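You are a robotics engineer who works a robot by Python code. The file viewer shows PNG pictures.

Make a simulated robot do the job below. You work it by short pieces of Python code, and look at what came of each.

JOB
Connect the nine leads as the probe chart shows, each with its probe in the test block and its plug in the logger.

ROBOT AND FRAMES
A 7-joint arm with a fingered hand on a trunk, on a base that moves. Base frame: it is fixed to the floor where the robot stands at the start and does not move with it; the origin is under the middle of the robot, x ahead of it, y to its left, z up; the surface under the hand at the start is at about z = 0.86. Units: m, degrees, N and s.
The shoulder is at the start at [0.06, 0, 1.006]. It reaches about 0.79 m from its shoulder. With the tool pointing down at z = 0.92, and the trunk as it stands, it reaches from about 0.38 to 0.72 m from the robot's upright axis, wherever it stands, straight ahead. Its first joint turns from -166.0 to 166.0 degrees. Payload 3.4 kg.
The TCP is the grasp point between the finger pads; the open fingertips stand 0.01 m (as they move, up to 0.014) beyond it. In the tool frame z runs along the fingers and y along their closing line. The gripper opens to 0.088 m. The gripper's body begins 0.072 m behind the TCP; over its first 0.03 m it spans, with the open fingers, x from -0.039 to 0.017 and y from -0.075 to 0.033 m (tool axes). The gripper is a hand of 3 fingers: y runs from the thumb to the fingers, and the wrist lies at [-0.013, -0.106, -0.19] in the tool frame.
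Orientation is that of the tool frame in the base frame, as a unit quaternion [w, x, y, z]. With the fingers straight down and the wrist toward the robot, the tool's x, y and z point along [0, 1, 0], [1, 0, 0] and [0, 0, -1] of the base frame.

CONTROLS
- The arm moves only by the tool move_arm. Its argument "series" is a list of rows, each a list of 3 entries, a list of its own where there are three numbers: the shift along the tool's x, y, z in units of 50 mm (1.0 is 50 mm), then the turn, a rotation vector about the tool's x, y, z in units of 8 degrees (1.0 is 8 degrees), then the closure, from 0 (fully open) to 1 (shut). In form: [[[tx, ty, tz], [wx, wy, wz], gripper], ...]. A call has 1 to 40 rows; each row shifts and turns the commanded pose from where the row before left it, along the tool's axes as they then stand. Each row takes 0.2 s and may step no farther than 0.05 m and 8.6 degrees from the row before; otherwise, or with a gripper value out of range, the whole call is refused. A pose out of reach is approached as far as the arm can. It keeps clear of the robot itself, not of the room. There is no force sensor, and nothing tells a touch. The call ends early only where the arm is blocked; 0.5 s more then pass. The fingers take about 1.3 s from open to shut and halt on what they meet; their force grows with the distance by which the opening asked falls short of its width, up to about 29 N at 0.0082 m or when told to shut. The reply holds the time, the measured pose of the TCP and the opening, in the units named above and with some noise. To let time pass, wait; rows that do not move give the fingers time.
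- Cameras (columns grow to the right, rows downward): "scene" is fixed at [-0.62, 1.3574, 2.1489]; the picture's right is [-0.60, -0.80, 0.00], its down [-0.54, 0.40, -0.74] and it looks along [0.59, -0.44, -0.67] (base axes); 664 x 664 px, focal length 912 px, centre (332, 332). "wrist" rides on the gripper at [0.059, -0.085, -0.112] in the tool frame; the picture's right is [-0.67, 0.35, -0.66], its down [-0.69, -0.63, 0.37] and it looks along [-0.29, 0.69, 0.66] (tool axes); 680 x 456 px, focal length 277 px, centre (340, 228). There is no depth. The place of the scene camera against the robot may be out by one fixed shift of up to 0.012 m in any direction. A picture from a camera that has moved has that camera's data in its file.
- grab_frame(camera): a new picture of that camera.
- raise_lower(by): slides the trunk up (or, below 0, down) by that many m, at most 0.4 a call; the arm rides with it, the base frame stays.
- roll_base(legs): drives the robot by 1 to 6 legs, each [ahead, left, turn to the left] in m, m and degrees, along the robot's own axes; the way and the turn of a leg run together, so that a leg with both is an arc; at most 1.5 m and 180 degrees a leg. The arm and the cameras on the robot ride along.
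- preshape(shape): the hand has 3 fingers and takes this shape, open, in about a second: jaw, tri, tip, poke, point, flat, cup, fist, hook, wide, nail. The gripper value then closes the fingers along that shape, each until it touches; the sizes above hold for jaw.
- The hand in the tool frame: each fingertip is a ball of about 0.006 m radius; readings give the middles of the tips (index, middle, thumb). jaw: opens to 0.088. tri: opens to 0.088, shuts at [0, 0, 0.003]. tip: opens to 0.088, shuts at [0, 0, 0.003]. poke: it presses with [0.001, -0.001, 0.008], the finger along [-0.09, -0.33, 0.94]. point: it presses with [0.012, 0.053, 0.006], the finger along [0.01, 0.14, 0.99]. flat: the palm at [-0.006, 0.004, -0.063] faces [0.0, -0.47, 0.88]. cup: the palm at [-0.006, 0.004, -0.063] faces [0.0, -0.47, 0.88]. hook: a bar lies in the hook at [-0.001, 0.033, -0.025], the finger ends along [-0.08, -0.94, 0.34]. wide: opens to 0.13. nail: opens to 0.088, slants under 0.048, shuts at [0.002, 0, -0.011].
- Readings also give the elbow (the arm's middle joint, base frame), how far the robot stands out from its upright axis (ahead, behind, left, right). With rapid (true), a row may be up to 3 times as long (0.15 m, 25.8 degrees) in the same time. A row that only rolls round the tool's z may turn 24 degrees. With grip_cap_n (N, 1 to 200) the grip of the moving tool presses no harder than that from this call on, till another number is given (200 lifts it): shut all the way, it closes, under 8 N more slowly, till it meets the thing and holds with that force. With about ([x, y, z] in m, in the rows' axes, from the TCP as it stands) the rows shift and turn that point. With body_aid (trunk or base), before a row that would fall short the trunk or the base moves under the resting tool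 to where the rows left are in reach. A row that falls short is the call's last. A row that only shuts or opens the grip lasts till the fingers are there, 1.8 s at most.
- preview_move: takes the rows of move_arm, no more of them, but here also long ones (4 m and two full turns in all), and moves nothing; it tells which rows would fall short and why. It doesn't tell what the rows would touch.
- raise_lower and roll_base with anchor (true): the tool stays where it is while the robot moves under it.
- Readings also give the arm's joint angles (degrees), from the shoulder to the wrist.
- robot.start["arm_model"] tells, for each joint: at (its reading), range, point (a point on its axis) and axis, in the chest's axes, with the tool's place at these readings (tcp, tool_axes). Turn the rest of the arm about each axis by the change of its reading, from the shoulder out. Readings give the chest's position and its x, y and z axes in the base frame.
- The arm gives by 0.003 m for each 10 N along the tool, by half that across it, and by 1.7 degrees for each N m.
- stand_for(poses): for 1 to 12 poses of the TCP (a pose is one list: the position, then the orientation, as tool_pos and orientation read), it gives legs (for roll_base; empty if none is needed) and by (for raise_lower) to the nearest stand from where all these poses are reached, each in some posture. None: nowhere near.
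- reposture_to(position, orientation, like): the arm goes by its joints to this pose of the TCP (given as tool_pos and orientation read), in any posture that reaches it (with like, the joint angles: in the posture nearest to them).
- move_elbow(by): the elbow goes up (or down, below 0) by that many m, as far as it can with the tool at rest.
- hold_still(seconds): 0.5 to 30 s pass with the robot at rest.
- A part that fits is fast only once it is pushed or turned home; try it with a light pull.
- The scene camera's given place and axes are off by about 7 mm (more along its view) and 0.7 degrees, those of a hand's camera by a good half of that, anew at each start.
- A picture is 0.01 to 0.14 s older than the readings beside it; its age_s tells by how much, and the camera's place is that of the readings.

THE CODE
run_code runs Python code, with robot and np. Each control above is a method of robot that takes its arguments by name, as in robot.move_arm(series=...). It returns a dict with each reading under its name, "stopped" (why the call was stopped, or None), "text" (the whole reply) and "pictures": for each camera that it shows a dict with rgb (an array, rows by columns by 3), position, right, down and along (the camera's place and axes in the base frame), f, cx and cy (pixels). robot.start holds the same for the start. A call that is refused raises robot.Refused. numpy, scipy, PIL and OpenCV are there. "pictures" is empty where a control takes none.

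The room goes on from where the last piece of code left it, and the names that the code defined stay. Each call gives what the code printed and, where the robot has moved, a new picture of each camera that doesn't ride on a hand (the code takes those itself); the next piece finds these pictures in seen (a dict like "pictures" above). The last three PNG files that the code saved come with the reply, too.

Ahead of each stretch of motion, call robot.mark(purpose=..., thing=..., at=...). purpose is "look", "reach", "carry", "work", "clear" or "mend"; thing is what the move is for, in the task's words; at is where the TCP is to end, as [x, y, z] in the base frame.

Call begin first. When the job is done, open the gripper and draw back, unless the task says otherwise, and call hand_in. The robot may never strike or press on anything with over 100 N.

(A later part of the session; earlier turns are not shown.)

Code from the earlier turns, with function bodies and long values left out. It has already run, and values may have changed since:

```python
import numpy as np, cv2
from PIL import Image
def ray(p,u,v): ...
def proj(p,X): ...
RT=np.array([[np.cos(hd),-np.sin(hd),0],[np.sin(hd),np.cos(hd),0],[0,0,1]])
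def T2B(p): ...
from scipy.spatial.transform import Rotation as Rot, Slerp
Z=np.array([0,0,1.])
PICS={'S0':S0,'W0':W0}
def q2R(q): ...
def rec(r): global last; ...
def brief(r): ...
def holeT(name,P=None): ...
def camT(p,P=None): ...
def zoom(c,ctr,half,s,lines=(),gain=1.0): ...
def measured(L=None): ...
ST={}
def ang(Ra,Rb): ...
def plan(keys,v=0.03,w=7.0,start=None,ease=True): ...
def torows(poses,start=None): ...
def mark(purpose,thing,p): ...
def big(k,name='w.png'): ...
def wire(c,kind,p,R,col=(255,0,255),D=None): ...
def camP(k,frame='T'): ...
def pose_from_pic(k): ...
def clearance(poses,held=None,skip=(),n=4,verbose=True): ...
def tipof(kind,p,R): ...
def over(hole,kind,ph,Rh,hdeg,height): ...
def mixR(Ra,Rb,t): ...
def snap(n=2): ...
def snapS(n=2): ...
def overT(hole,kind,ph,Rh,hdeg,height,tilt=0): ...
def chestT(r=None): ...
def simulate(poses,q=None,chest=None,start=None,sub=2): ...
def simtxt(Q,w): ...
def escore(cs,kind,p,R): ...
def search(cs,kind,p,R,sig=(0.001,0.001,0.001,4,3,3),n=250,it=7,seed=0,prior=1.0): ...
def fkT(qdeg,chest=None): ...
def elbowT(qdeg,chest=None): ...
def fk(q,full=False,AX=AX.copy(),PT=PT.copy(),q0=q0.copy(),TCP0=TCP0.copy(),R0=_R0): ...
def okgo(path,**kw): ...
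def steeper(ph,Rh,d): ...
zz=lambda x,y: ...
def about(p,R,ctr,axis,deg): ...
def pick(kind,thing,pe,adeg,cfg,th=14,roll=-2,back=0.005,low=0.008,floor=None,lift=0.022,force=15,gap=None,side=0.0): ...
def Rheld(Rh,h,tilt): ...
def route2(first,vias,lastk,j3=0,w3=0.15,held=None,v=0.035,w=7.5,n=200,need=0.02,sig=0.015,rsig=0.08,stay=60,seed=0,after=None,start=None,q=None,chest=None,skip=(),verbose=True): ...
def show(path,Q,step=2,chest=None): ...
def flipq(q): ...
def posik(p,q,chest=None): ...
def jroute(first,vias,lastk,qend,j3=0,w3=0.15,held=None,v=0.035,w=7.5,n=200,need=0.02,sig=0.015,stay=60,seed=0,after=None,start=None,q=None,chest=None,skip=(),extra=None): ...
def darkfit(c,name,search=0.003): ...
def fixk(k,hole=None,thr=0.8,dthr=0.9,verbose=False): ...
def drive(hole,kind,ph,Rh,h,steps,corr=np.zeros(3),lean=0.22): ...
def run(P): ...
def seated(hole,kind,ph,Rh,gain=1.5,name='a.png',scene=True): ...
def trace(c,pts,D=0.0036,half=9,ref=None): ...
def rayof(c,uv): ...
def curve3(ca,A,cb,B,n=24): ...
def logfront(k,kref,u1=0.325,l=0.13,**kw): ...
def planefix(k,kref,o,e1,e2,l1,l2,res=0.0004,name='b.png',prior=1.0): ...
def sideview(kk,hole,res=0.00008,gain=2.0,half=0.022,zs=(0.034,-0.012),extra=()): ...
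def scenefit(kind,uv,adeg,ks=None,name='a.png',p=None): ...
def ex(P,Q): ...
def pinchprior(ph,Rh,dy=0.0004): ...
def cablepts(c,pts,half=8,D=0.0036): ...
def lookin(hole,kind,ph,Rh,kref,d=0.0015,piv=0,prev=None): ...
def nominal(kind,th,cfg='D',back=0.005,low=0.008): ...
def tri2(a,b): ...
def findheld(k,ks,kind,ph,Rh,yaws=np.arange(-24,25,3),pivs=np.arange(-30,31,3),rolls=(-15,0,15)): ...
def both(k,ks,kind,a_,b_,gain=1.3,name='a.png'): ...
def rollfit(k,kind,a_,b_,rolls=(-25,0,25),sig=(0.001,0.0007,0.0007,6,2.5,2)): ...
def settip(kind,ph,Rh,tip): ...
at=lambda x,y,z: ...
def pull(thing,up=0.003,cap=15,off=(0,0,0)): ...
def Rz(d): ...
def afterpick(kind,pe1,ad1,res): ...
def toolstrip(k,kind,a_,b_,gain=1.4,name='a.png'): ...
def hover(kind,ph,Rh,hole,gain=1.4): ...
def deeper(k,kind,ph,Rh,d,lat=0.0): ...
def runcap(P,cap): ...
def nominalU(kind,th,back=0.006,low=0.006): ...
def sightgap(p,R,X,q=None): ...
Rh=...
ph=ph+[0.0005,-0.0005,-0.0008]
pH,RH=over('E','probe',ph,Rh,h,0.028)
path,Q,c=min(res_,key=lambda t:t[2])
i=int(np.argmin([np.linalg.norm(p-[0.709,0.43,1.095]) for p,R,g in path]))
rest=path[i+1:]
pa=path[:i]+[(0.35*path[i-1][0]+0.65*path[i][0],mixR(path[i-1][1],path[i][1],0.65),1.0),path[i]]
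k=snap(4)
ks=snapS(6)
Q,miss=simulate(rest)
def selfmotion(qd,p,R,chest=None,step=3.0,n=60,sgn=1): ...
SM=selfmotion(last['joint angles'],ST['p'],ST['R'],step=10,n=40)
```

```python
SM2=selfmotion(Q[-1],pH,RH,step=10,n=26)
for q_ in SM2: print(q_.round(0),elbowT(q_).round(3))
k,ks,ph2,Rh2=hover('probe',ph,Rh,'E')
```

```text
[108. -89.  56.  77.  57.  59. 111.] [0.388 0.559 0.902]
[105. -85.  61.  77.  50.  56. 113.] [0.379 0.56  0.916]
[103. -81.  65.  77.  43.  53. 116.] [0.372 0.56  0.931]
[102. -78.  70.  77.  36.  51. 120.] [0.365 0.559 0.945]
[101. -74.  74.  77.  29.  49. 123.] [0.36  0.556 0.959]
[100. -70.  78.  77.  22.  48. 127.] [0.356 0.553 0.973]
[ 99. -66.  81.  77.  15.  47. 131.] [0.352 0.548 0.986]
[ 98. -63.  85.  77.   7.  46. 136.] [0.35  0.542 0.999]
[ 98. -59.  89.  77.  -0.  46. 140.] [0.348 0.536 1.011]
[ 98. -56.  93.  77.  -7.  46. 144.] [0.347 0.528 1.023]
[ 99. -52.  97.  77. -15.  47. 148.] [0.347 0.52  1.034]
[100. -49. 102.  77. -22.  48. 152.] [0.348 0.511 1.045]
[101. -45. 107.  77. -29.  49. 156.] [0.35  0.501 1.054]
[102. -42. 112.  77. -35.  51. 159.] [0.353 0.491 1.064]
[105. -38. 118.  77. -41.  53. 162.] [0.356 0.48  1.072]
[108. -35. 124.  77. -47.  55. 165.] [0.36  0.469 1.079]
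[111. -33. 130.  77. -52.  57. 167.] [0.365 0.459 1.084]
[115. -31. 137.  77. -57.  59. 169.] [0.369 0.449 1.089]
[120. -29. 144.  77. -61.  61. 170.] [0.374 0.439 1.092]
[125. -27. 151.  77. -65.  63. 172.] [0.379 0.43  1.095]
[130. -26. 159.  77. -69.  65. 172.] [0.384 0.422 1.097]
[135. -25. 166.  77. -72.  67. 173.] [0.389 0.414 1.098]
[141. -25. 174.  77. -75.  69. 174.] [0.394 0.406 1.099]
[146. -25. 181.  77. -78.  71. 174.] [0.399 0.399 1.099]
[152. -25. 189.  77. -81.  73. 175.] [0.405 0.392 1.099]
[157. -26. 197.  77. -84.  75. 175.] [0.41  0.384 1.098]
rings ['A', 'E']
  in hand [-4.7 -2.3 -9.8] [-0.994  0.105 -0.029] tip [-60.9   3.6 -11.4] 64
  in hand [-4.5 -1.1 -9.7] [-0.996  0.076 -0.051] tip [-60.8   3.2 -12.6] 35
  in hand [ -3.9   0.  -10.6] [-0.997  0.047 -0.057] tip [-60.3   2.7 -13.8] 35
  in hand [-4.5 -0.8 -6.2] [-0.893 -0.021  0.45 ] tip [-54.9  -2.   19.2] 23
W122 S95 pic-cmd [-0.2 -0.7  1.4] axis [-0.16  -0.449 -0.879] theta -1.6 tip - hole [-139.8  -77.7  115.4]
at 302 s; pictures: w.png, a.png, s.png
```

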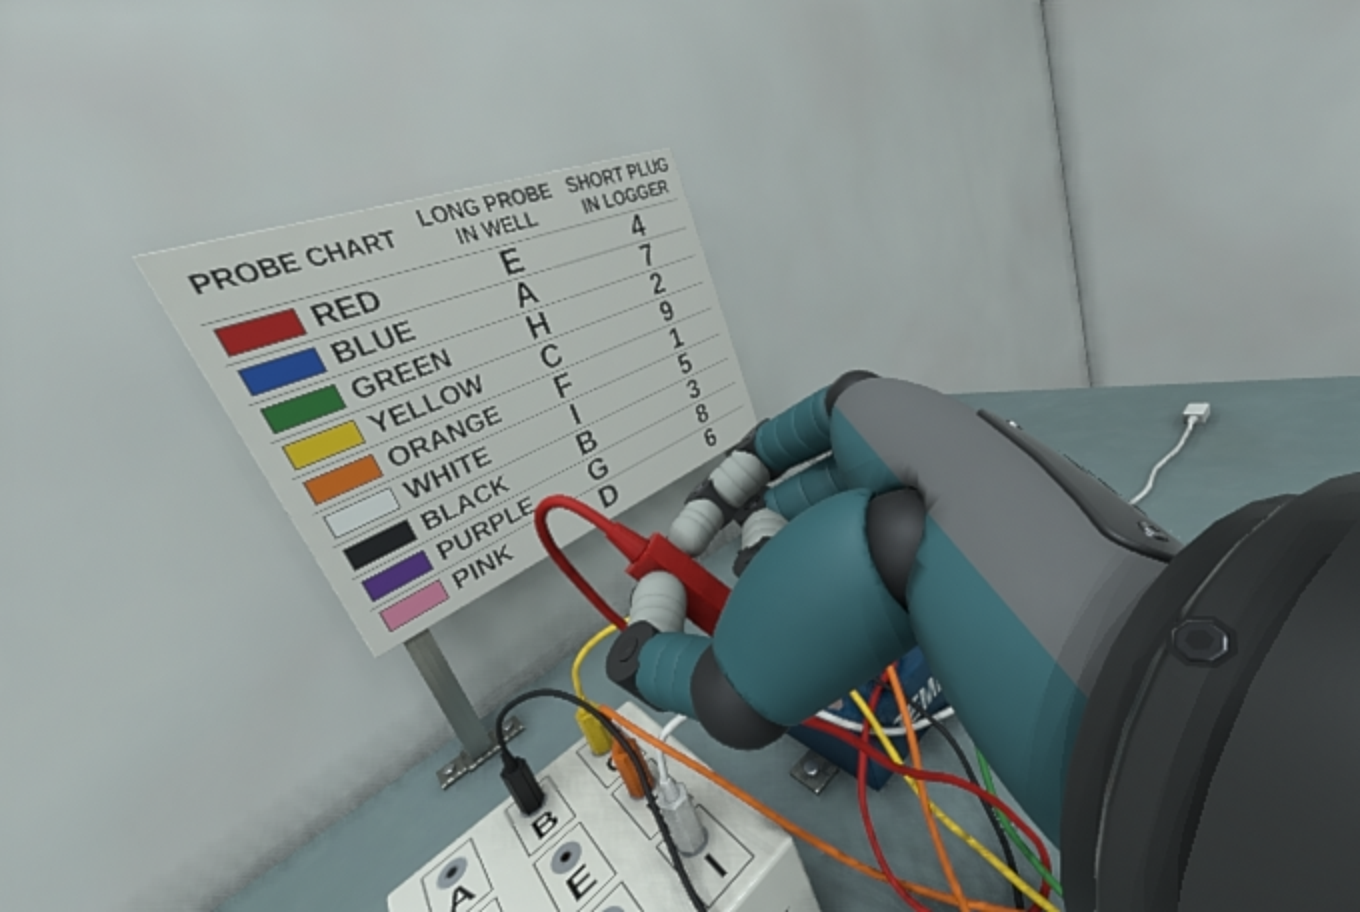

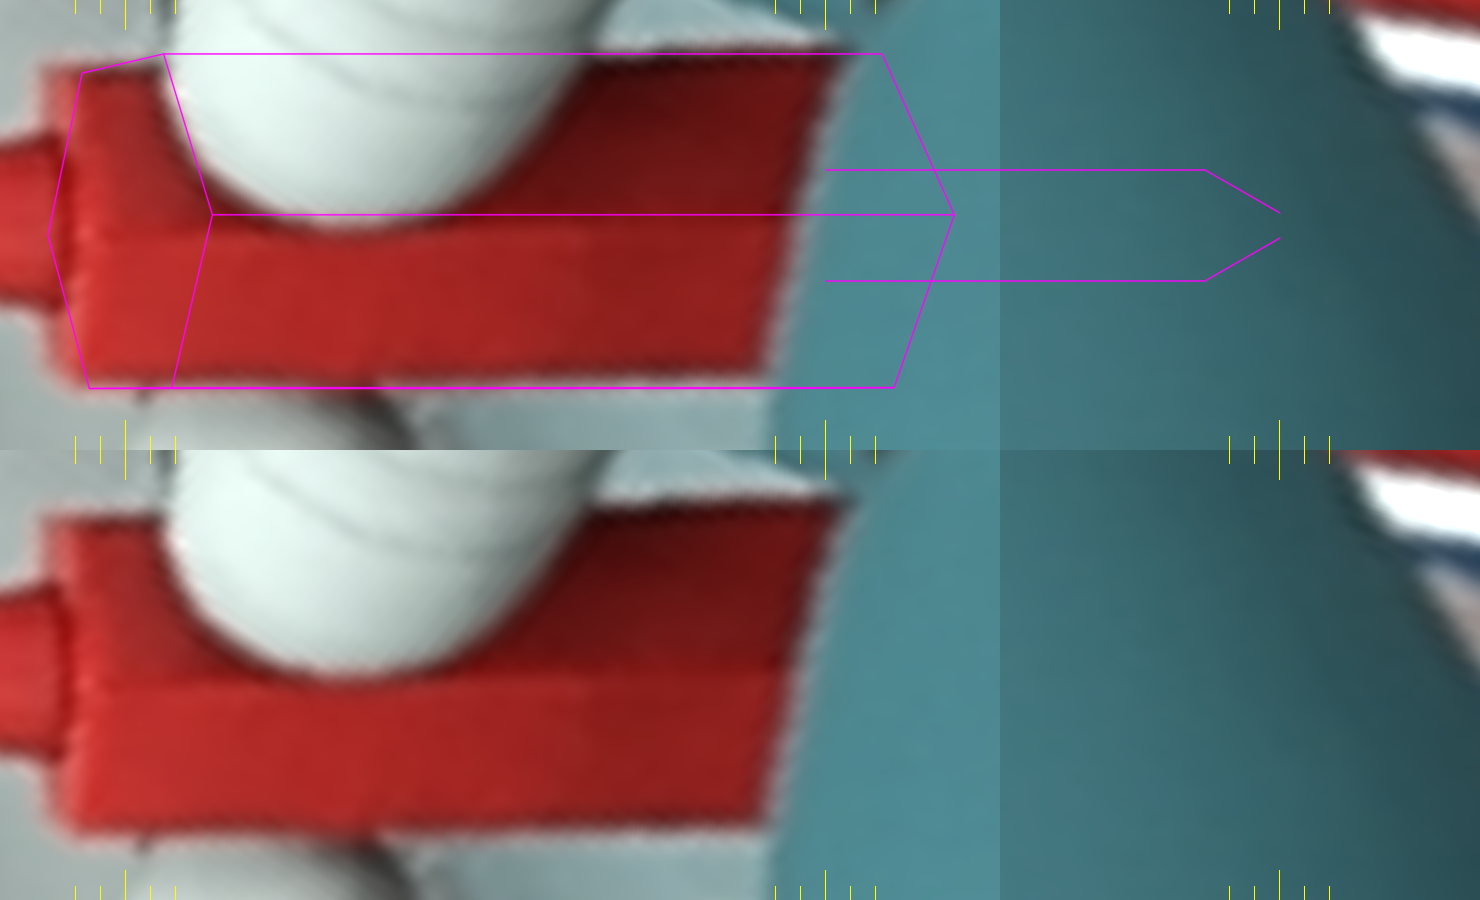

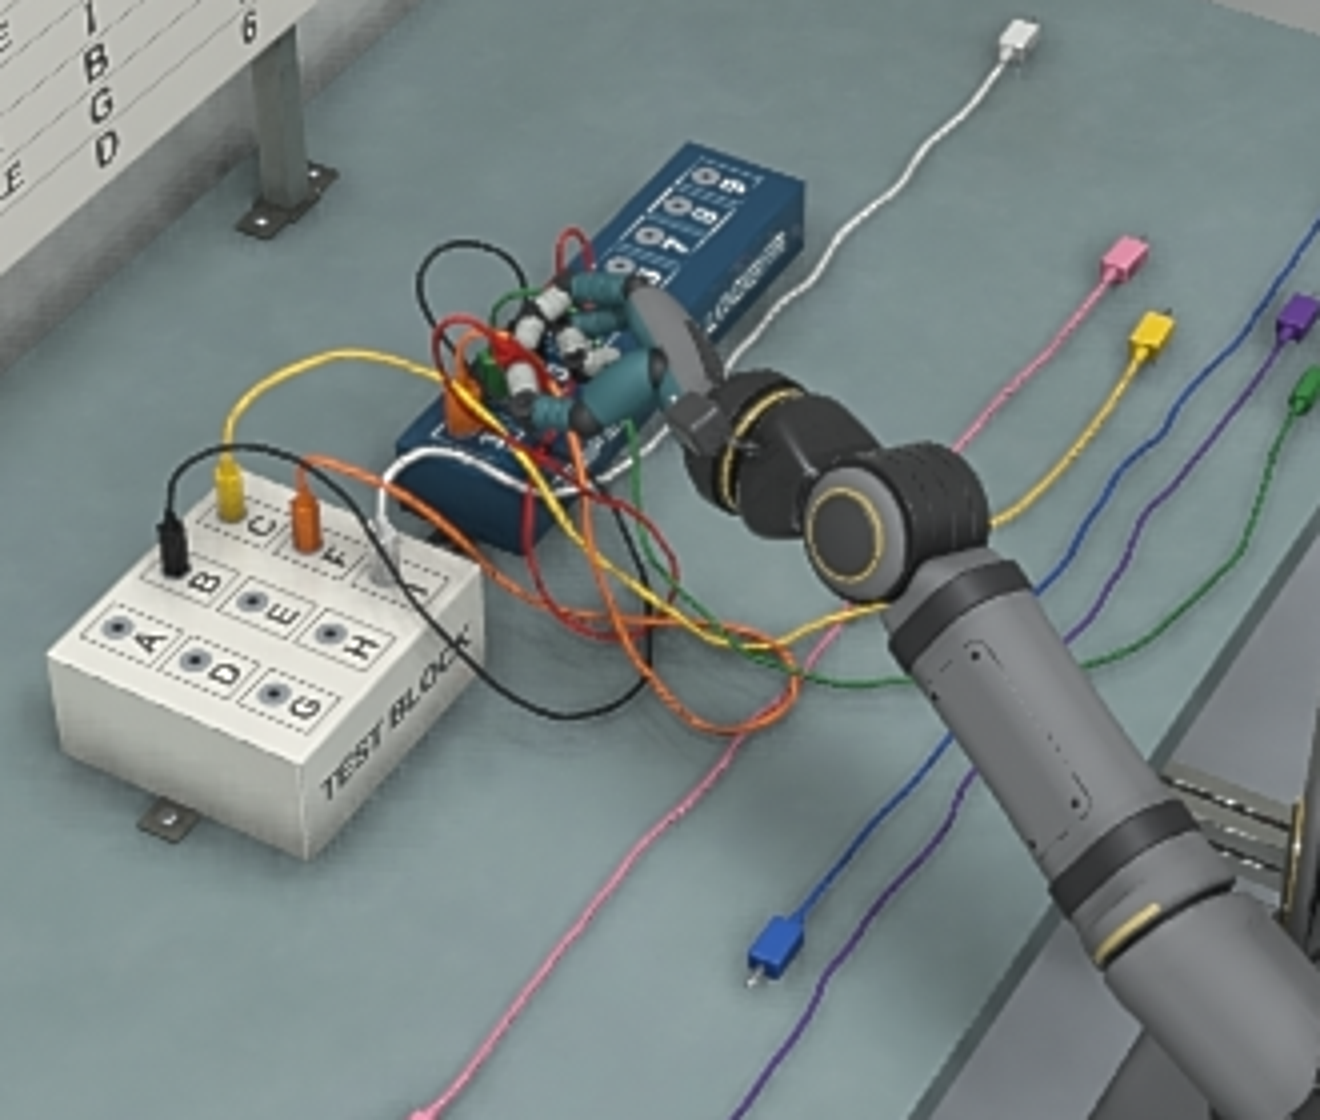

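```python
pt,Rt=pose_from_pic(k); cs_=camT(PICS[ks]); cw=camP(k,'tool')
out=[]
for pv in np.arange(-36,1,3):
    for y_ in np.arange(-12,13,3):
        a_,b_=steeper(ph2,Rh2,pv) if pv else (ph2,Rh2); ft=np.array(last['fingertips']); ctr=(ft[0]+ft[2])/2; Q_=Rz(y_); a_,b_=ctr+Q_@(a_-ctr),Q_@b_
        out.append((escore([cw],'probe',a_,b_),pv,y_,a_,b_))
out.sort(key=lambda t:-t[0]); res=[]
for o in out[:4]:
    for r_ in (-20,0,20): res.append(search([cw],'probe',o[3],o[4]@Rot.from_rotvec([r_,0,0],degrees=True).as_matrix(),sig=(0.001,0.0007,0.0007,6,3,3),n=140,it=7))
res.sort(key=lambda t:-t[2])
for a,b,s_ in res[:6]: print('  in hand',(a*1e3).round(1),b[:,0].round(3),'tip',(tipof('probe',a,b)*1e3).round(1),round(s_))
ph3,Rh3=res[0][:2]; toolstrip(k,'probe',ph3,Rh3,1.4)
p_,R_=pt+Rt@ph3,Rt@Rh3
Image.fromarray(np.hstack([zoom(cs_,proj(cs_,p_),30,12,w_,1.2) for w_ in (wire(cs_,'probe',p_,R_),())])).save('s.png')
print(R_[:,0])
```

```text
in hand [-3.7 -2.2 -9.1] [-0.993  0.113 -0.017] tip [-59.8   4.2 -10.1] 77
  in hand [-3.3 -2.8 -9.7] [-0.995  0.08  -0.062] tip [-59.5   1.7 -13.2] 74
  in hand [-3.3 -3.  -9.9] [-0.996  0.078 -0.046] tip [-59.6   1.4 -12.5] 74
  in hand [-4.5 -2.8 -9.9] [-0.993  0.042 -0.108] tip [-60.6  -0.4 -16. ] 73
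  in hand [-4.7 -2.9 -9.9] [-0.997  0.062 -0.05 ] tip [-61.    0.6 -12.7] 71
  in hand [ -4.6  -3.1 -10.3] [-0.977 -0.052 -0.206] tip [-59.8  -6.1 -21.9] 70
[-0.14587928 -0.45212985 -0.87994195]
at 302 s; pictures: a.png, s.png
```

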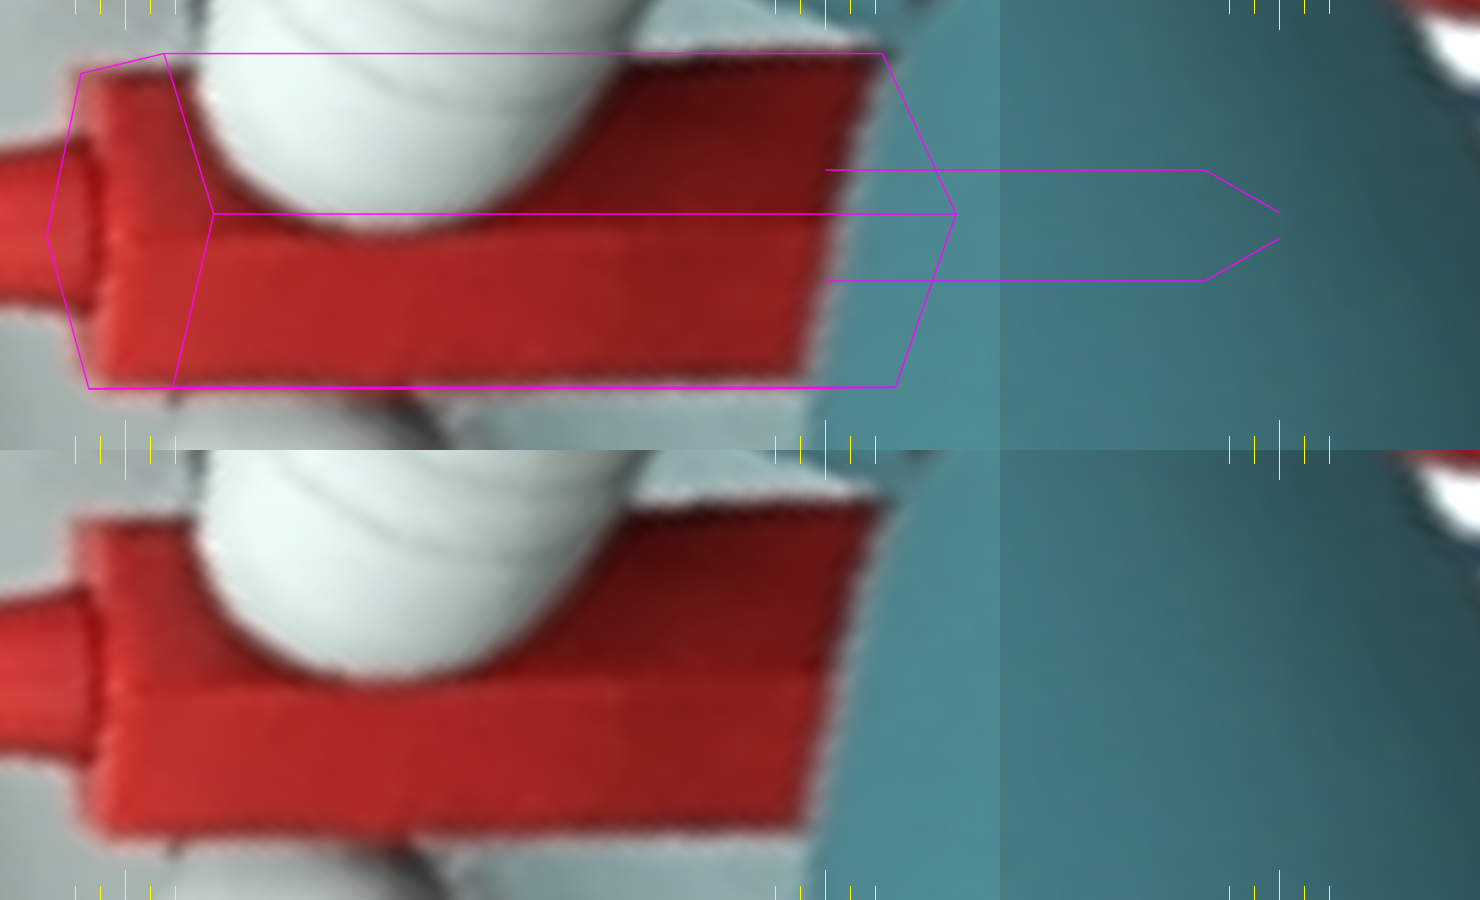

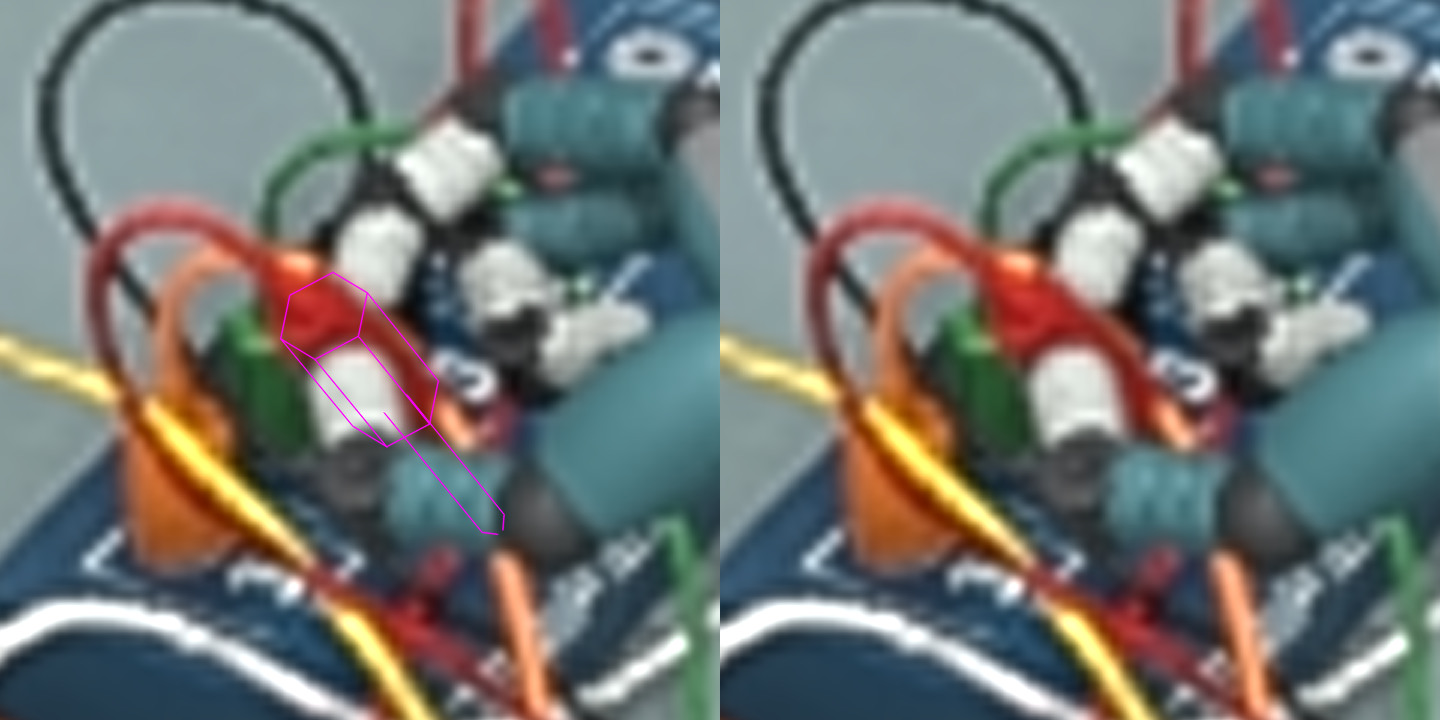

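```python
cwT=camT(PICS[k]); csT=camT(PICS[ks])
W1=np.array([(630,545),(590,513),(555,498),(538,520),(560,570),(620,625),(715,675),(810,720),(900,770),(990,790),(1045,850),(1030,905),(930,912),(875,870),(862,790),(875,700)])/2
S1=np.array([(490,335),(460,320),(437,345),(445,385),(480,425),(520,455),(560,480),(620,510),(665,550),(675,590),(650,630),(600,635),(550,610),(528,560),(530,490),(545,450)])/4+[150,200]
C3=curve3(cwT,W1,csT,S1,n=40); print(C3.round(3))
a_,b_=steeper(ph3,Rh3,-14); print((a_*1e3).round(1),b_[:,0].round(3)); print('top',(pt+Rt@(a_-b_[:,0]*0.014)).round(3),'tip',(pt+Rt@tipof('probe',a_,b_)).round(3))
```

```text
[[0.71  0.437 1.116]
 [0.699 0.453 1.132]
 [0.717 0.439 1.124]
 [0.714 0.443 1.129]
 [0.734 0.428 1.108]
 [0.722 0.446 1.126]
 [0.728 0.449 1.118]
 [0.733 0.446 1.103]
 [0.736 0.441 1.087]
 [0.736 0.434 1.071]
 [0.737 0.424 1.054]
 [0.737 0.414 1.038]
 [0.736 0.403 1.023]
 [0.734 0.393 1.01 ]
 [0.73  0.386 0.998]
 [0.724 0.382 0.992]
 [0.774 0.304 0.91 ]
 [0.716 0.38  0.987]
 [0.738 0.344 0.949]
 [0.708 0.377 0.982]
 [0.705 0.381 0.985]
 [0.701 0.373 0.977]
 [0.677 0.411 1.016]
 [0.698 0.362 0.964]
 [0.655 0.431 1.035]
 [0.699 0.345 0.945]
 [0.644 0.433 1.037]
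 [0.699 0.329 0.925]
 [0.639 0.426 1.027]
 [0.698 0.316 0.907]
 [0.64  0.412 1.008]
 [0.695 0.308 0.891]
 [0.647 0.389 0.977]
 [0.693 0.304 0.877]
 [0.664 0.352 0.929]
 [0.721 0.257 0.798]
 [0.691 0.307 0.854]
 [0.761 0.2   0.72 ]
 [0.691 0.317 0.849]
 [0.801 0.153 0.654]
 [0.692 0.33  0.851]
 [0.831 0.124 0.611]
 [0.697 0.343 0.856]
 [0.853 0.111 0.591]
 [0.702 0.352 0.862]
 [0.866 0.114 0.591]
 [0.709 0.362 0.869]
 [0.869 0.131 0.61 ]
 [0.715 0.368 0.877]
 [0.863 0.158 0.645]
 [0.721 0.373 0.886]
 [0.848 0.192 0.691]
 [0.726 0.376 0.896]
 [0.829 0.228 0.742]
 [0.733 0.374 0.903]
 [0.808 0.264 0.796]
 [0.741 0.365 0.906]
 [0.79  0.294 0.842]
 [0.751 0.351 0.903]
 [0.773 0.319 0.883]
 [0.759 0.338 0.903]
 [0.757 0.341 0.92 ]
 [0.767 0.324 0.901]
 [0.741 0.361 0.955]
 [0.771 0.314 0.905]
 [0.724 0.38  0.988]
 [0.771 0.308 0.913]
 [0.706 0.4   1.023]]
[ -4.   -2.1 -10.8] [-0.958  0.128 -0.256]
top [0.702 0.434 1.107] tip [0.678 0.396 1.052]
at 302 s; pictures: none, as the robot has not moved
```

```python
# in-hand pose: the tip 19 deg nearer to the camera than the edge fit
tip_=tipof('probe',ph3,Rh3); ph4,Rh4=deeper(k,'probe',ph3,Rh3,-0.019,lat=0.0); print((ph4*1e3).round(1),Rh4[:,0].round(3))
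H=holeT('E')
for h_ in (0,10,20,30):
  for tl in (5,15,25):
    p_,R_=overT('E','probe',ph4,Rh4,h_,0.002,tl)
    print(h_,tl,p_.round(3),'dip',round(np.degrees(np.arcsin(-R_[2,2]))),'sight',sightgap(p_,R_,H),end=' '); clearance([(p_,R_,1)],None,n=3)
toolstrip(k,'probe',ph4,Rh4,1.4)
```

```text
[ -3.5  -3.2 -10.5] [-0.972 -0.034 -0.232]
0 5 [0.844 0.476 0.993] dip -8 sight (4, 'tbase') clear: black arc -20mm palm@0, block -1mm flange@0, yellow arc -0mm ipip@0
0 15 [0.854 0.476 0.99 ] dip 2 sight (-7, 'camera') clear: black arc -20mm palm@0, yellow arc -0mm ipip@0, orange arc 4mm mmcp@0
0 25 [0.864 0.476 0.984] dip 12 sight (1, 'camera') clear: black arc -20mm palm@0, yellow arc -0mm ipip@0, orange arc 4mm mmcp@0
10 5 [0.844 0.479 0.993] dip -8 sight (5, 'tmcp') clear: black arc -20mm palm@0, orange arc -2mm mmcp@0, yellow arc -2mm ipip@0
10 15 [0.854 0.48  0.99 ] dip 2 sight (10, 'tbase') clear: black arc -20mm palm@0, yellow arc -1mm imcp@0, orange arc -1mm mmcp@0
10 25 [0.864 0.482 0.984] dip 12 sight (7, 'camera') clear: black arc -20mm palm@0, orange arc 0mm mmcp@0, yellow arc 0mm mmcp@0
20 5 [0.844 0.481 0.993] dip -8 sight (9, 'tmcp') clear: black arc -25mm heel@0, yellow arc -9mm imcp@0, orange arc -7mm mmcp@0
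20 15 [0.854 0.485 0.99 ] dip 2 sight (10, 'tmcp') clear: black arc -25mm heel@0, yellow arc -5mm imcp@0, orange arc -5mm mmcp@0
20 25 [0.863 0.488 0.984] dip 12 sight (14, 'tbase') clear: black arc -21mm heel@0, orange arc -2mm mmcp@0, yellow arc -2mm mmcp@0
30 5 [0.843 0.484 0.993] dip -8 sight (14, 'tmcp') clear: black arc -30mm flange@0, orange arc -12mm palm@0, yellow arc -11mm mmcp@0
30 15 [0.852 0.489 0.99 ] dip 2 sight (12, 'tmcp') clear: black arc -36mm flange@0, orange arc -8mm palm@0, yellow arc -7mm mmcp@0
30 25 [0.861 0.494 0.984] dip 12 sight (13, 'tmcp') clear: black arc -32mm flange@0, yellow arc -3mm palm@0, orange arc -3mm mmcp@0
at 302 s; pictures: a.png
```

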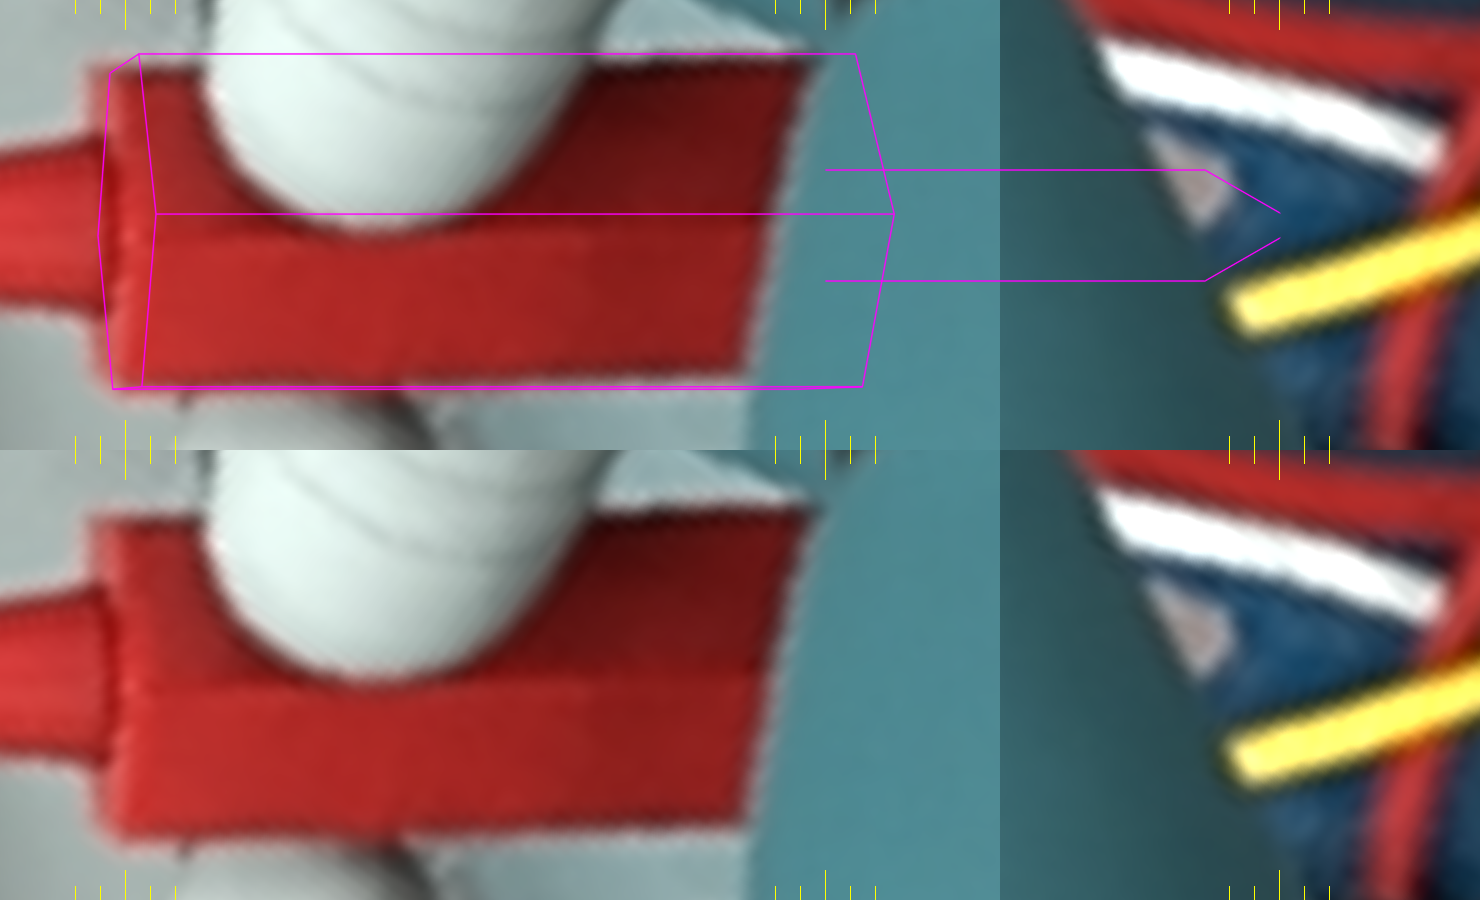

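```python
ph,Rh=ph4-Rh4[:,0]*0.0005,Rh4; HELD=('probe',ph,Rh)
pH,RH=overT('E','probe',ph,Rh,10,0.024,15)
pM,RM=overT('E','probe',ph,Rh,11,0.075,19); pM=pM+[-0.012,0.0,0]
pV=np.array([0.775,0.468,1.09]); RV=mixR(ST['R'],RM,0.6)
path=plan([(pV,RV,None),(pM,RM,None),(pH+Z*0.012,RH,None),(pH,RH,None)],v=0.028,w=6)
aft=[overT('E','probe',ph,Rh,10,0.0,15)+(1,),over('E','probe',*steeper(ph,Rh,18),8,-0.008)+(1,),over('E','probe',*steeper(ph,Rh,28),4,-0.025)+(1,),over('E','probe',*steeper(ph,Rh,40),0,-0.045)+(1,)]
for i in (8,12,15,17,19,21,24):
    Q,miss=simulate(path+aft,q=SM[i]); print(i,elbowT(SM[i])[2].round(3),'hover',Q[len(path)-1].round(0),elbowT(Q[len(path)-1]).round(2),simtxt(Q,miss),elbowT(Q[-1]).round(2))
print([ (p+R@tipof('probe',ph,Rh)).round(3).tolist() for p,R,g in path])
clearance(path,HELD,n=6)
```

```text
8 1.051 hover [ 98. -84.  75.  91.  34.  23. 134.] [0.35 0.57 0.91] end [ 98. -78.  80.  84.  28.  46. 123.] j1 58..98 j4 84..118 j5 18..35 j6 14..46 j7 93..136 step 12 miss 0 [0.35 0.57 0.94]
12 1.068 hover [ 96. -75.  82.  91.   6.  20. 155.] [0.34 0.56 0.95] end [ 97. -64.  93.  84.   2.  43. 139.] j1 53..97 j4 84..118 j5 -12..7 j6 13..43 j7 119..157 step 12 miss 0 [0.35 0.55 0.99]
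15 1.081 hover [ 95. -67.  88.  91. -19.  20. 173.] [0.34 0.56 0.98] end [ 99. -54. 104.  84. -19.  44. 151.] j1 48..99 j4 84..118 j5 -34..-18 j6 15..44 j7 138..176 step 12 miss 0 [0.35 0.53 1.02]
17 1.092 hover [ 95. -61.  94.  91. -38.  23. 187.] [0.34 0.54 1.  ] end [102. -47. 113.  84. -32.  47. 159.] j1 44..102 j4 84..118 j5 -49..-32 j6 18..47 j7 150..190 step 15 miss 0 [0.35 0.51 1.04]
19 1.105 hover [ 97. -50. 104.  91. -61.  30. 200.] [0.34 0.52 1.04] end [107. -41. 123.  84. -45.  51. 166.] j1 35..107 j4 84..118 j5 -68..-45 j6 24..51 j7 161..205 step 18 miss 0 [0.36 0.49 1.06]
21 1.118 hover [  10.   36.   58.   91. -125.   81.  197.] [0.45 0.32 1.08] end [   5.   42.   59.   84. -107.   91.  176.] j1 5..33 j4 84..118 j5 -127..-76 j6 32..91 j7 167..200 step 18 miss 0 [0.47 0.33 1.06]
24 1.129 hover [  -7.   27.   33.   91. -114.   72.  203.] [0.42 0.35 1.1 ] end [ -9.  33.  35.  84. -94.  81. 178.] j1 -9..0 j4 84..118 j5 -116..-85 j6 41..81 j7 169..206 step 14 miss 0 [0.44 0.37 1.08]
[[0.685, 0.416, 1.047], [0.707, 0.435, 1.043], [0.732, 0.451, 1.039], [0.758, 0.462, 1.034], [0.783, 0.471, 1.026], [0.808, 0.477, 1.014], [0.823, 0.479, 0.99], [0.829, 0.479, 0.963], [0.829, 0.479, 0.954]]
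clear: black arc -20mm palm@8, yellow arc -1mm mmcp@8, orange arc 8mm mmcp@8, white arc 17mm mmcp@8, block 24mm pin@8, tail I 26mm palm@8
at 302 s; pictures: none, as the robot has not moved
```

```python
def ikfix(p,R,qd,chest=None,it=40):
    cp_,cR_=chest or chestT(); pp=cR_.T@(p-cp_); RR=cR_.T@R; q=np.radians(qd)
    for i in range(it):
        pc,Rc,ax,pt_=fk(q,True); e=np.r_[pp-pc,0.25*Rot.from_matrix(RR@Rc.T).as_rotvec()]
        J=np.vstack([np.cross(ax,pc-pt_).T,0.25*ax.T]); dq=J.T@np.linalg.solve(J@J.T+1e-6*np.eye(6),e); q=q+dq*min(1,0.3/max(1e-9,np.abs(dq).max()))
    return np.degrees(q),np.linalg.norm(e)
def jlin(qa,qb,n=12): return [fkT(np.array(qa)+(np.array(qb)-np.array(qa))*t)+(1.0,) for t in np.linspace(0,1,n+1)]
qa=np.array(last['joint angles'])
for nm,(p_,R_) in dict(here=(ST['p'],ST['R']),via=(pV,RV),mid=(pM,RM)).items():
  for i in (19,21,24,27):
    qb,e_=ikfix(p_,R_,flipq(SM[i])); J_=jlin(qa,qb); Pj=np.array([a[0] for a in J_]); line=Pj[0]+np.outer(np.linspace(0,1,13),Pj[-1]-Pj[0]); d=Pj-line; j=np.linalg.norm(d,axis=1).argmax()
    print(nm,i,qb.round(0),'dev',(d[j]*1e3).round(),'rot dev',round(max(ang(a[1],mixR(J_[0][1],J_[-1][1],t)) for a,t in zip(J_,np.linspace(0,1,13)))),'elbow',elbowT(qb).round(2))
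```

```text
here 19 [ 31. -35.  45. 121. 117. -22. -24.] dev [-13.  20.  63.] rot dev 15 elbow [0.19 0.41 1.11]
here 21 [ 20. -29.  39. 121. 106. -29. -18.] dev [-22.  17.  76.] rot dev 16 elbow [0.19 0.37 1.12]
here 24 [ -1. -23.  24. 121.  96. -38. -14.] dev [-42.  10. 106.] rot dev 20 elbow [0.21 0.33 1.13]
here 27 [-24. -21.   7. 121.  90. -46. -14.] dev [-66.  -3. 138.] rot dev 25 elbow [0.23 0.3  1.13]
via 19 [ 63. -26.  82. 104. 110. -35.  -2.] dev [22. 14. 22.] rot dev 11 elbow [0.26 0.43 1.11]
via 21 [ 38.   0.  73. 104.  85. -57.   2.] dev [12. 11. 49.] rot dev 13 elbow [0.31 0.34 1.14]
via 24 [  2.   0.  37. 104.  85. -57.   2.] dev [-35.  -2. 124.] rot dev 22 elbow [0.31 0.34 1.14]
via 27 [-23.   0.  12. 104.  85. -57.   2.] dev [-63. -24. 162.] rot dev 28 elbow [0.31 0.34 1.14]
mid 19 [ 98. -35. 110.  87. 117. -37.   6.] dev [ 45.  14. -11.] rot dev 11 elbow [0.34 0.47 1.08]
mid 21 [ 15.  33.  66.  87.  61. -79.   5.] dev [ -9.   9. 120.] rot dev 21 elbow [0.44 0.31 1.09]
mid 24 [ -2.  23.  40.  87.  73. -69.   9.] dev [-41. -14. 165.] rot dev 25 elbow [0.41 0.34 1.11]
mid 27 [-23.  19.  12.  87.  81. -62.  11.] dev [-65. -47. 199.] rot dev 31 elbow [0.39 0.37 1.11]
at 302 s; pictures: none, as the robot has not moved
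```

```python
pV=np.array([0.782,0.466,1.085]); RV=mixR(ST['R'],RM,0.65)
qv,_=ikfix(pV,RV,flipq(SM[19])); SV=selfmotion(qv,pV,RV,step=6,n=12)
s0=(pV,RV,1.0); path=plan([(pM,RM,None),(pH+Z*0.012,RH,None),(pH,RH,None)],v=0.025,w=6,start=s0)
for qb in SV:
    J_=jlin(qa,qb); Pj=np.array([a[0] for a in J_]); line=Pj[0]+np.outer(np.linspace(0,1,13),Pj[-1]-Pj[0]); d=Pj-line; j=np.linalg.norm(d,axis=1).argmax()
    Q,miss=simulate(path+aft,q=qb,start=s0)
    print(qb.round(0),'dev',(d[j]*1e3).round(),'hover',Q[len(path)-1].round(0),simtxt(Q,miss)[:60],elbowT(Q[-1]).round(2))
```

```text
[ 67. -27.  85. 103. 110. -35.   0.] dev [25. 12. 17.] hover [ 97. -49. 104.  91. 118. -31.  21.] end [107. -41. 124.  84. 135. -51. -14.] j1 72..107 j4 84..1 [0.36 0.49 1.06]
[ 67. -24.  86. 103. 106. -37.   2.] dev [27. 11. 14.] hover [ 98. -48. 106.  91. 115. -32.  22.] end [108. -40. 125.  84. 133. -51. -13.] j1 72..108 j4 84..1 [0.36 0.48 1.06]
[ 66. -20.  88. 103. 102. -40.   3.] dev [29.  9. 10.] hover [ 99. -46. 108.  91. 113. -33.  23.] end [108. -39. 127.  84. 132. -52. -13.] j1 73..108 j4 84..1 [0.37 0.48 1.07]
[ 66. -17.  90. 103.  99. -43.   3.] dev [32.  8.  6.] hover [ 99. -45. 110.  91. 111. -34.  24.] end [109. -39. 128.  84. 131. -52. -12.] j1 73..109 j4 84..1 [0.37 0.48 1.07]
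[ 66. -13.  92. 103.  96. -46.   4.] dev [35.  6.  0.] hover [100. -44. 111.  91. 110. -35.  24.] end [110. -38. 128.  84. 130. -52. -12.] j1 74..110 j4 84..1 [0.37 0.48 1.07]
[ 67. -10.  95. 103.  93. -49.   4.] dev [39.  5. -7.] hover [100. -43. 112.  91. 109. -36.  25.] end [110. -38. 129.  84. 130. -53. -12.] j1 75..110 j4 84..1 [0.37 0.48 1.07]
[ 69.  -8.  99. 103.  91. -51.   4.] dev [ 43.   3. -15.] hover [100. -43. 113.  91. 108. -36.  25.] end [110. -38. 130.  84. 129. -53. -12.] j1 76..110 j4 84..1 [0.37 0.48 1.07]
[ 72.  -6. 103. 103.  89. -52.   4.] dev [ 48.   1. -26.] hover [101. -42. 113.  91. 107. -37.  25.] end [110. -38. 130.  84. 129. -53. -11.] j1 78..110 j4 84..1 [0.37 0.48 1.07]
[ 76.  -5. 107. 103.  88. -54.   4.] dev [ 52.  -1. -37.] hover [101. -41. 115.  91. 105. -38.  26.] end [111. -37. 131.  84. 128. -53. -11.] j1 80..111 j4 84..1 [0.37 0.47 1.07]
[ 79.  -4. 112. 103.  87. -54.   4.] dev [ 57.  -3. -49.] hover [102. -40. 116.  91. 104. -39.  26.] end [112. -37. 132.  84. 127. -54. -11.] j1 83..112 j4 84..1 [0.37 0.47 1.07]
[ 83.  -3. 116. 103.  87. -55.   4.] dev [ 61.  -6. -61.] hover [103. -38. 119.  91. 102. -40.  27.] end [113. -36. 134.  84. 126. -54. -10.] j1 86..113 j4 84..1 [0.37 0.47 1.07]
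[ 88.  -3. 120. 103.  87. -55.   4.] dev [ 65.  -9. -72.] hover [105. -37. 121.  91. 100. -42.  27.] end [114. -36. 135.  84. 125. -55. -10.] j1 90..114 j4 84..1 [0.37 0.47 1.07]
at 302 s; pictures: none, as the robot has not moved
```

```python
def R2q(R):
    x,y,z,w=Rot.from_matrix(R).as_quat(); return [float(w),float(x),float(y),float(z)]
def repose(p,R,like):
    r=rec(robot.reposture_to(position=[float(a) for a in T2B(p)],orientation=R2q(RT@R),like=[float(a) for a in like])); ST['p'],ST['R']=np.array(p),R
    print('err',((measured()[0]-p)*1e3).round(1),round(ang(measured()[1],R),1),end=' '); brief(r); print(last['fingertips'])
print(np.abs(q2R(R2q(RT@RV))-RT@RV).max())
qb=SV[2]; J_=jlin(qa,qb); clearance(J_[1:],HELD,n=3)
mark('carry','red probe',pH)
repose(pV,RV,qb)
k=snap(4); ks=snapS(6); big(k,'b.png'); Image.fromarray(PICS[ks]['rgb']).crop((150,200,480,480)).resize((1320,1120),Image.BICUBIC).save('s.png')
```

```text
4.440892098500626e-16
clear: black arc 21mm pin@11, orange arc 51mm pin@11, white arc 56mm pin@11
Traceback (most recent call last):
  File "code237", line 9, in <module>
    repose(pV,RV,qb)
    ~~~~~~^^^^^^^^^^
  File "code237", line 4, in repose
    r=rec(robot.reposture_to(position=[float(a) for a in T2B(p)],orientation=R2q(RT@R),like=[float(a) for a in like])); ST['p'],ST['R']=np.array(p),R
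          ~~~~~~~~~~~~~~~~~~^^^^^^^^^^^^^^^^^^^^^^^^^^^^^^^^^^^^^^^^^^^^^^^^^^^^^^^^^^^^^^^^^^^^^^^^^^^^^^^^^^^^^^^^^
Refused: it found no way there; nothing moved
at 302 s; pictures: scene
```

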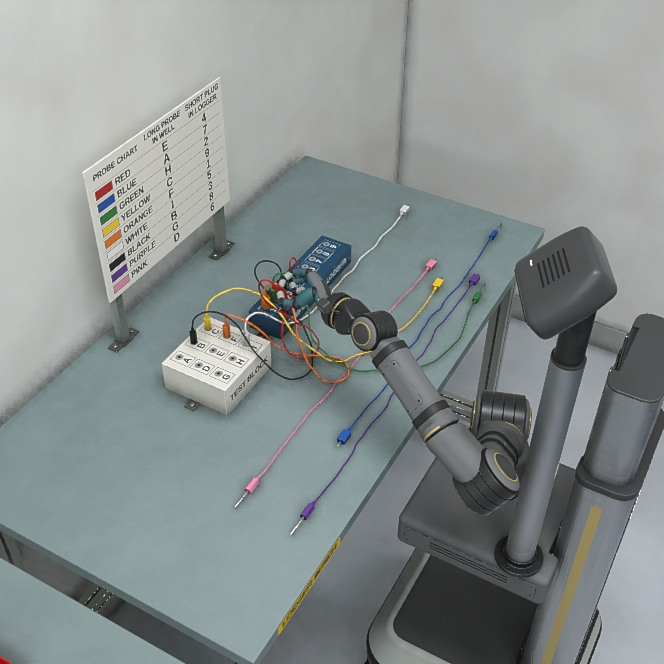

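```python
csT=camT(PICS[ks])
for z_ in (0.80,0.85,0.877,0.9):
    d=ray(csT,519,555); X=csT['position']+d*(z_-csT['position'][2])/d[2]; 
    zs=np.linspace(0.9,1.6,200); uv=proj(csT,np.array([[X[0],X[1],z] for z in zs])); j=np.abs(uv[:,1]-345).argmin(); print(z_,X.round(3),uv[j].round(),zs[j].round(2))
print(chestT()[0], proj(csT,elbowT(last['joint angles'])))
for nm,pth in dict(via=plan([(pV,RV,None)],v=0.028,w=6),mid=plan([(pV,RV,None),(pM,RM,None)],v=0.028,w=6)).items():
    Q,miss=simulate(pth); show(pth,Q,1); r=robot.preview_move(series=torows(pth)); print(r['text']); print(r.keys())
```

```text
0.8 [0.152 0.533 0.8  ] [572. 345.] 1.3
0.85 [0.146 0.569 0.85 ] [572. 345.] 1.33
0.877 [0.143 0.588 0.877] [572. 345.] 1.35
0.9 [0.14  0.605 0.9  ] [572. 345.] 1.36
[0.22281604 0.31916776 0.8771    ] [485.40606546 480.16564705]
[0.717 0.434 1.094] h 19 dip 16 [ 74. -73.  51. 119.  74.  29.  51.] [0.24 0.56 0.97]
[0.737 0.444 1.091] h 18 dip 14 [ 79. -76.  54. 115.  73.  30.  60.] [0.26 0.57 0.96]
[0.756 0.453 1.089] h 17 dip 12 [ 84. -79.  56. 110.  72.  31.  70.] [0.28 0.57 0.94]
[0.775 0.463 1.086] h 15 dip 10 [ 89. -83.  56. 105.  70.  33.  79.] [0.3  0.58 0.93]
[0.782 0.466 1.085] h 14 dip 9 [ 91. -84.  56. 103.  70.  34.  83.] [0.31 0.58 0.92]
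every row is in reach
fingertips at the last pose, as now bent (base frame): [[0.519, 0.73, 1.092], [0.483, 0.713, 1.087], [0.505, 0.746, 1.089]]
dict_keys(['stopped', 'text', 'every row is in reach', 'fingertips at the last pose, as now bent (base frame)', 'pictures'])
[0.719 0.436 1.095] h 19 dip 16 [ 74. -74.  51. 118.  73.  29.  53.] [0.24 0.56 0.97]
[0.742 0.449 1.093] h 17 dip 13 [ 81. -78.  54. 113.  72.  31.  65.] [0.27 0.57 0.95]
[0.765 0.46  1.088] h 16 dip 11 [ 87. -82.  56. 107.  70.  33.  76.] [0.29 0.58 0.93]
[0.79  0.468 1.083] h 14 dip 9 [ 92. -85.  57. 101.  69.  35.  86.] [0.32 0.58 0.92]
[0.814 0.475 1.075] h 13 dip 7 [ 98. -87.  57.  95.  68.  37.  95.] [0.35 0.57 0.91]
[0.838 0.48  1.064] h 11 dip 6 [103. -89.  57.  89.  67.  38. 103.] [0.37 0.57 0.9 ]
[0.846 0.482 1.06 ] h 11 dip 6 [104. -90.  57.  87.  67.  39. 106.] [0.37 0.56 0.9 ]
every row is in reach
fingertips at the last pose, as now bent (base frame): [[0.571, 0.77, 1.066], [0.533, 0.756, 1.059], [0.557, 0.788, 1.065]]
dict_keys(['stopped', 'text', 'every row is in reach', 'fingertips at the last pose, as now bent (base frame)', 'pictures'])
at 302 s; pictures: scene
```

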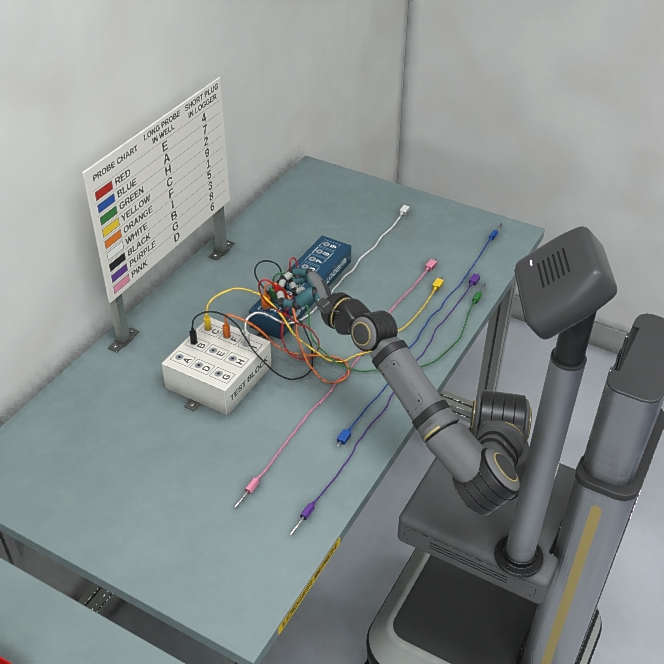

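```python
MAST=np.array([-0.075,0.21])
def mastgap(qd,chest=None):
    cp_,cR_=chest or chestT(); e=fk(np.radians(qd),True)[3][3]; return np.linalg.norm(e[:2]-MAST)
print('now',mastgap(qa).round(3),'refused way',[round(mastgap(qa+(qb-qa)*t),3) for t in np.linspace(0,1,9)])
pth=plan([(pV,RV,None)],v=0.028,w=6); Qv,_=simulate(pth)
for nm,(p_,R_) in dict(via=(pV,RV),mid=(pM,RM)).items():
    qv,_=ikfix(p_,R_,flipq(SM[17])); SV=selfmotion(qv,p_,R_,step=10,n=8)
    for qb in SV:
        qs=Qv[-1]; J_=jlin(qs,qb); Pj=np.array([a[0] for a in J_]); line=Pj[0]+np.outer(np.linspace(0,1,13),Pj[-1]-Pj[0]); d=Pj-line; j=np.linalg.norm(d,axis=1).argmax()
        print(nm,qb.round(0),'dev',(d[j]*1e3).round(),'mast',round(min(mastgap(qs+(qb-qs)*t) for t in np.linspace(0,1,13)),3),elbowT(qb).round(2))
```

```text
now 0.087 refused way [np.float64(0.087), np.float64(0.087), np.float64(0.09), np.float64(0.096), np.float64(0.106), np.float64(0.119), np.float64(0.135), np.float64(0.154), np.float64(0.175)]
via [ 71. -41.  78. 103. 133. -24. -13.] dev [ 6. 35. 55.] mast 0.118 [0.26 0.49 1.08]
via [ 70. -37.  80. 103. 125. -27.  -8.] dev [ 7. 32. 54.] mast 0.12 [0.26 0.47 1.09]
via [ 69. -33.  82. 103. 118. -30.  -4.] dev [ 8. 28. 53.] mast 0.122 [0.26 0.46 1.1 ]
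via [ 68. -28.  84. 103. 112. -34.  -1.] dev [10. 24. 52.] mast 0.123 [0.27 0.44 1.11]
via [ 67. -23.  86. 103. 105. -38.   2.] dev [12. 20. 51.] mast 0.125 [0.27 0.42 1.12]
via [ 66. -17.  89. 103.  99. -43.   3.] dev [15. 16. 49.] mast 0.129 [0.28 0.4  1.13]
via [ 67. -12.  94. 103.  94. -47.   4.] dev [20. 11. 43.] mast 0.132 [0.29 0.38 1.13]
via [ 69.  -8.  99. 103.  91. -51.   4.] dev [28.  5. 31.] mast 0.139 [0.3  0.37 1.13]
mid [ 94. -47.  96.  87. 138. -29.  -5.] dev [27. 33. 27.] mast 0.173 [0.33 0.51 1.05]
mid [ 95. -43. 100.  87. 131. -31.  -1.] dev [31. 28. 20.] mast 0.173 [0.33 0.5  1.06]
mid [ 96. -40. 104.  87. 124. -33.   3.] dev [36. 22. 11.] mast 0.173 [0.33 0.49 1.07]
mid [ 98. -36. 109.  87. 118. -36.   5.] dev [42. 15. -0.] mast 0.173 [0.34 0.48 1.08]
mid [100. -32. 115.  87. 112. -39.   8.] dev [ 48.   8. -13.] mast 0.173 [0.34 0.46 1.09]
mid [103. -29. 121.  87. 107. -42.   9.] dev [ 55.  -0. -29.] mast 0.173 [0.34 0.45 1.1 ]
mid [108. -26. 128.  87. 102. -45.  10.] dev [ 62.  -9. -47.] mast 0.173 [0.35 0.44 1.1 ]
mid [112. -24. 135.  87.  99. -48.  11.] dev [ 69. -18. -67.] mast 0.173 [0.35 0.43 1.11]
at 302 s; pictures: none, as the robot has not moved
```

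```python
mark('carry','red probe',pH)
pV=np.array([0.768,0.461,1.087]); RV=mixR(ST['R'],RM,0.55); pth=plan([(pV,RV,None)],v=0.028,w=6)
if okgo(pth):
    qs=np.array(last['joint angles']); qb,_=ikfix(pM,RM,[96,-40,104,87,124,-33,3]); J_=jlin(qs,qb); Pj=np.array([a[0] for a in J_]); d=Pj-(Pj[0]+np.outer(np.linspace(0,1,13),Pj[-1]-Pj[0])); j=np.linalg.norm(d,axis=1).argmax()
    print(qs,'dev',(d[j]*1e3).round()); clearance(J_[1:],HELD,n=3)
    k=snap(3); big(k,'a.png')
    if np.linalg.norm(d[j])<0.06 and d[j][2]>-0.015: repose(pM,RM,qb)
k=snap(4); ks=snapS(6); big(k,'b.png'); Image.fromarray(PICS[ks]['rgb']).crop((150,200,480,480)).resize((1320,1120),Image.BICUBIC).save('s.png')
```

```text
rows 4 err mm [-1.9 -1.3 -0. ] deg [-0.06 -0.02 -0.18] t 303.6 stopped None tcpT [0.7662 0.4592 1.0874] gap 0.0091 q [83.3, -76.4, 59.2, 107.3, 61.3, 27.7, 81.4] baseT [0.222 0.319] 0.3 chest z 0.8794
[ 83.3 -76.4  59.2 107.3  61.3  27.7  81.4] dev [33. 32.  8.]
clear: black arc 2mm pin@11, yellow arc 43mm pin@11, orange arc 47mm pin@11
Traceback (most recent call last):
  File "code240", line 7, in <module>
    if np.linalg.norm(d[j])<0.06 and d[j][2]>-0.015: repose(pM,RM,qb)
                                                     ~~~~~~^^^^^^^^^^
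  File "code237", line 4, in repose
    r=rec(robot.reposture_to(position=[float(a) for a in T2B(p)],orientation=R2q(RT@R),like=[float(a) for a in like])); ST['p'],ST['R']=np.array(p),R
          ~~~~~~~~~~~~~~~~~~^^^^^^^^^^^^^^^^^^^^^^^^^^^^^^^^^^^^^^^^^^^^^^^^^^^^^^^^^^^^^^^^^^^^^^^^^^^^^^^^^^^^^^^^^
Refused: it found no way there; nothing moved
at 304 s; pictures: scene, a.png
```

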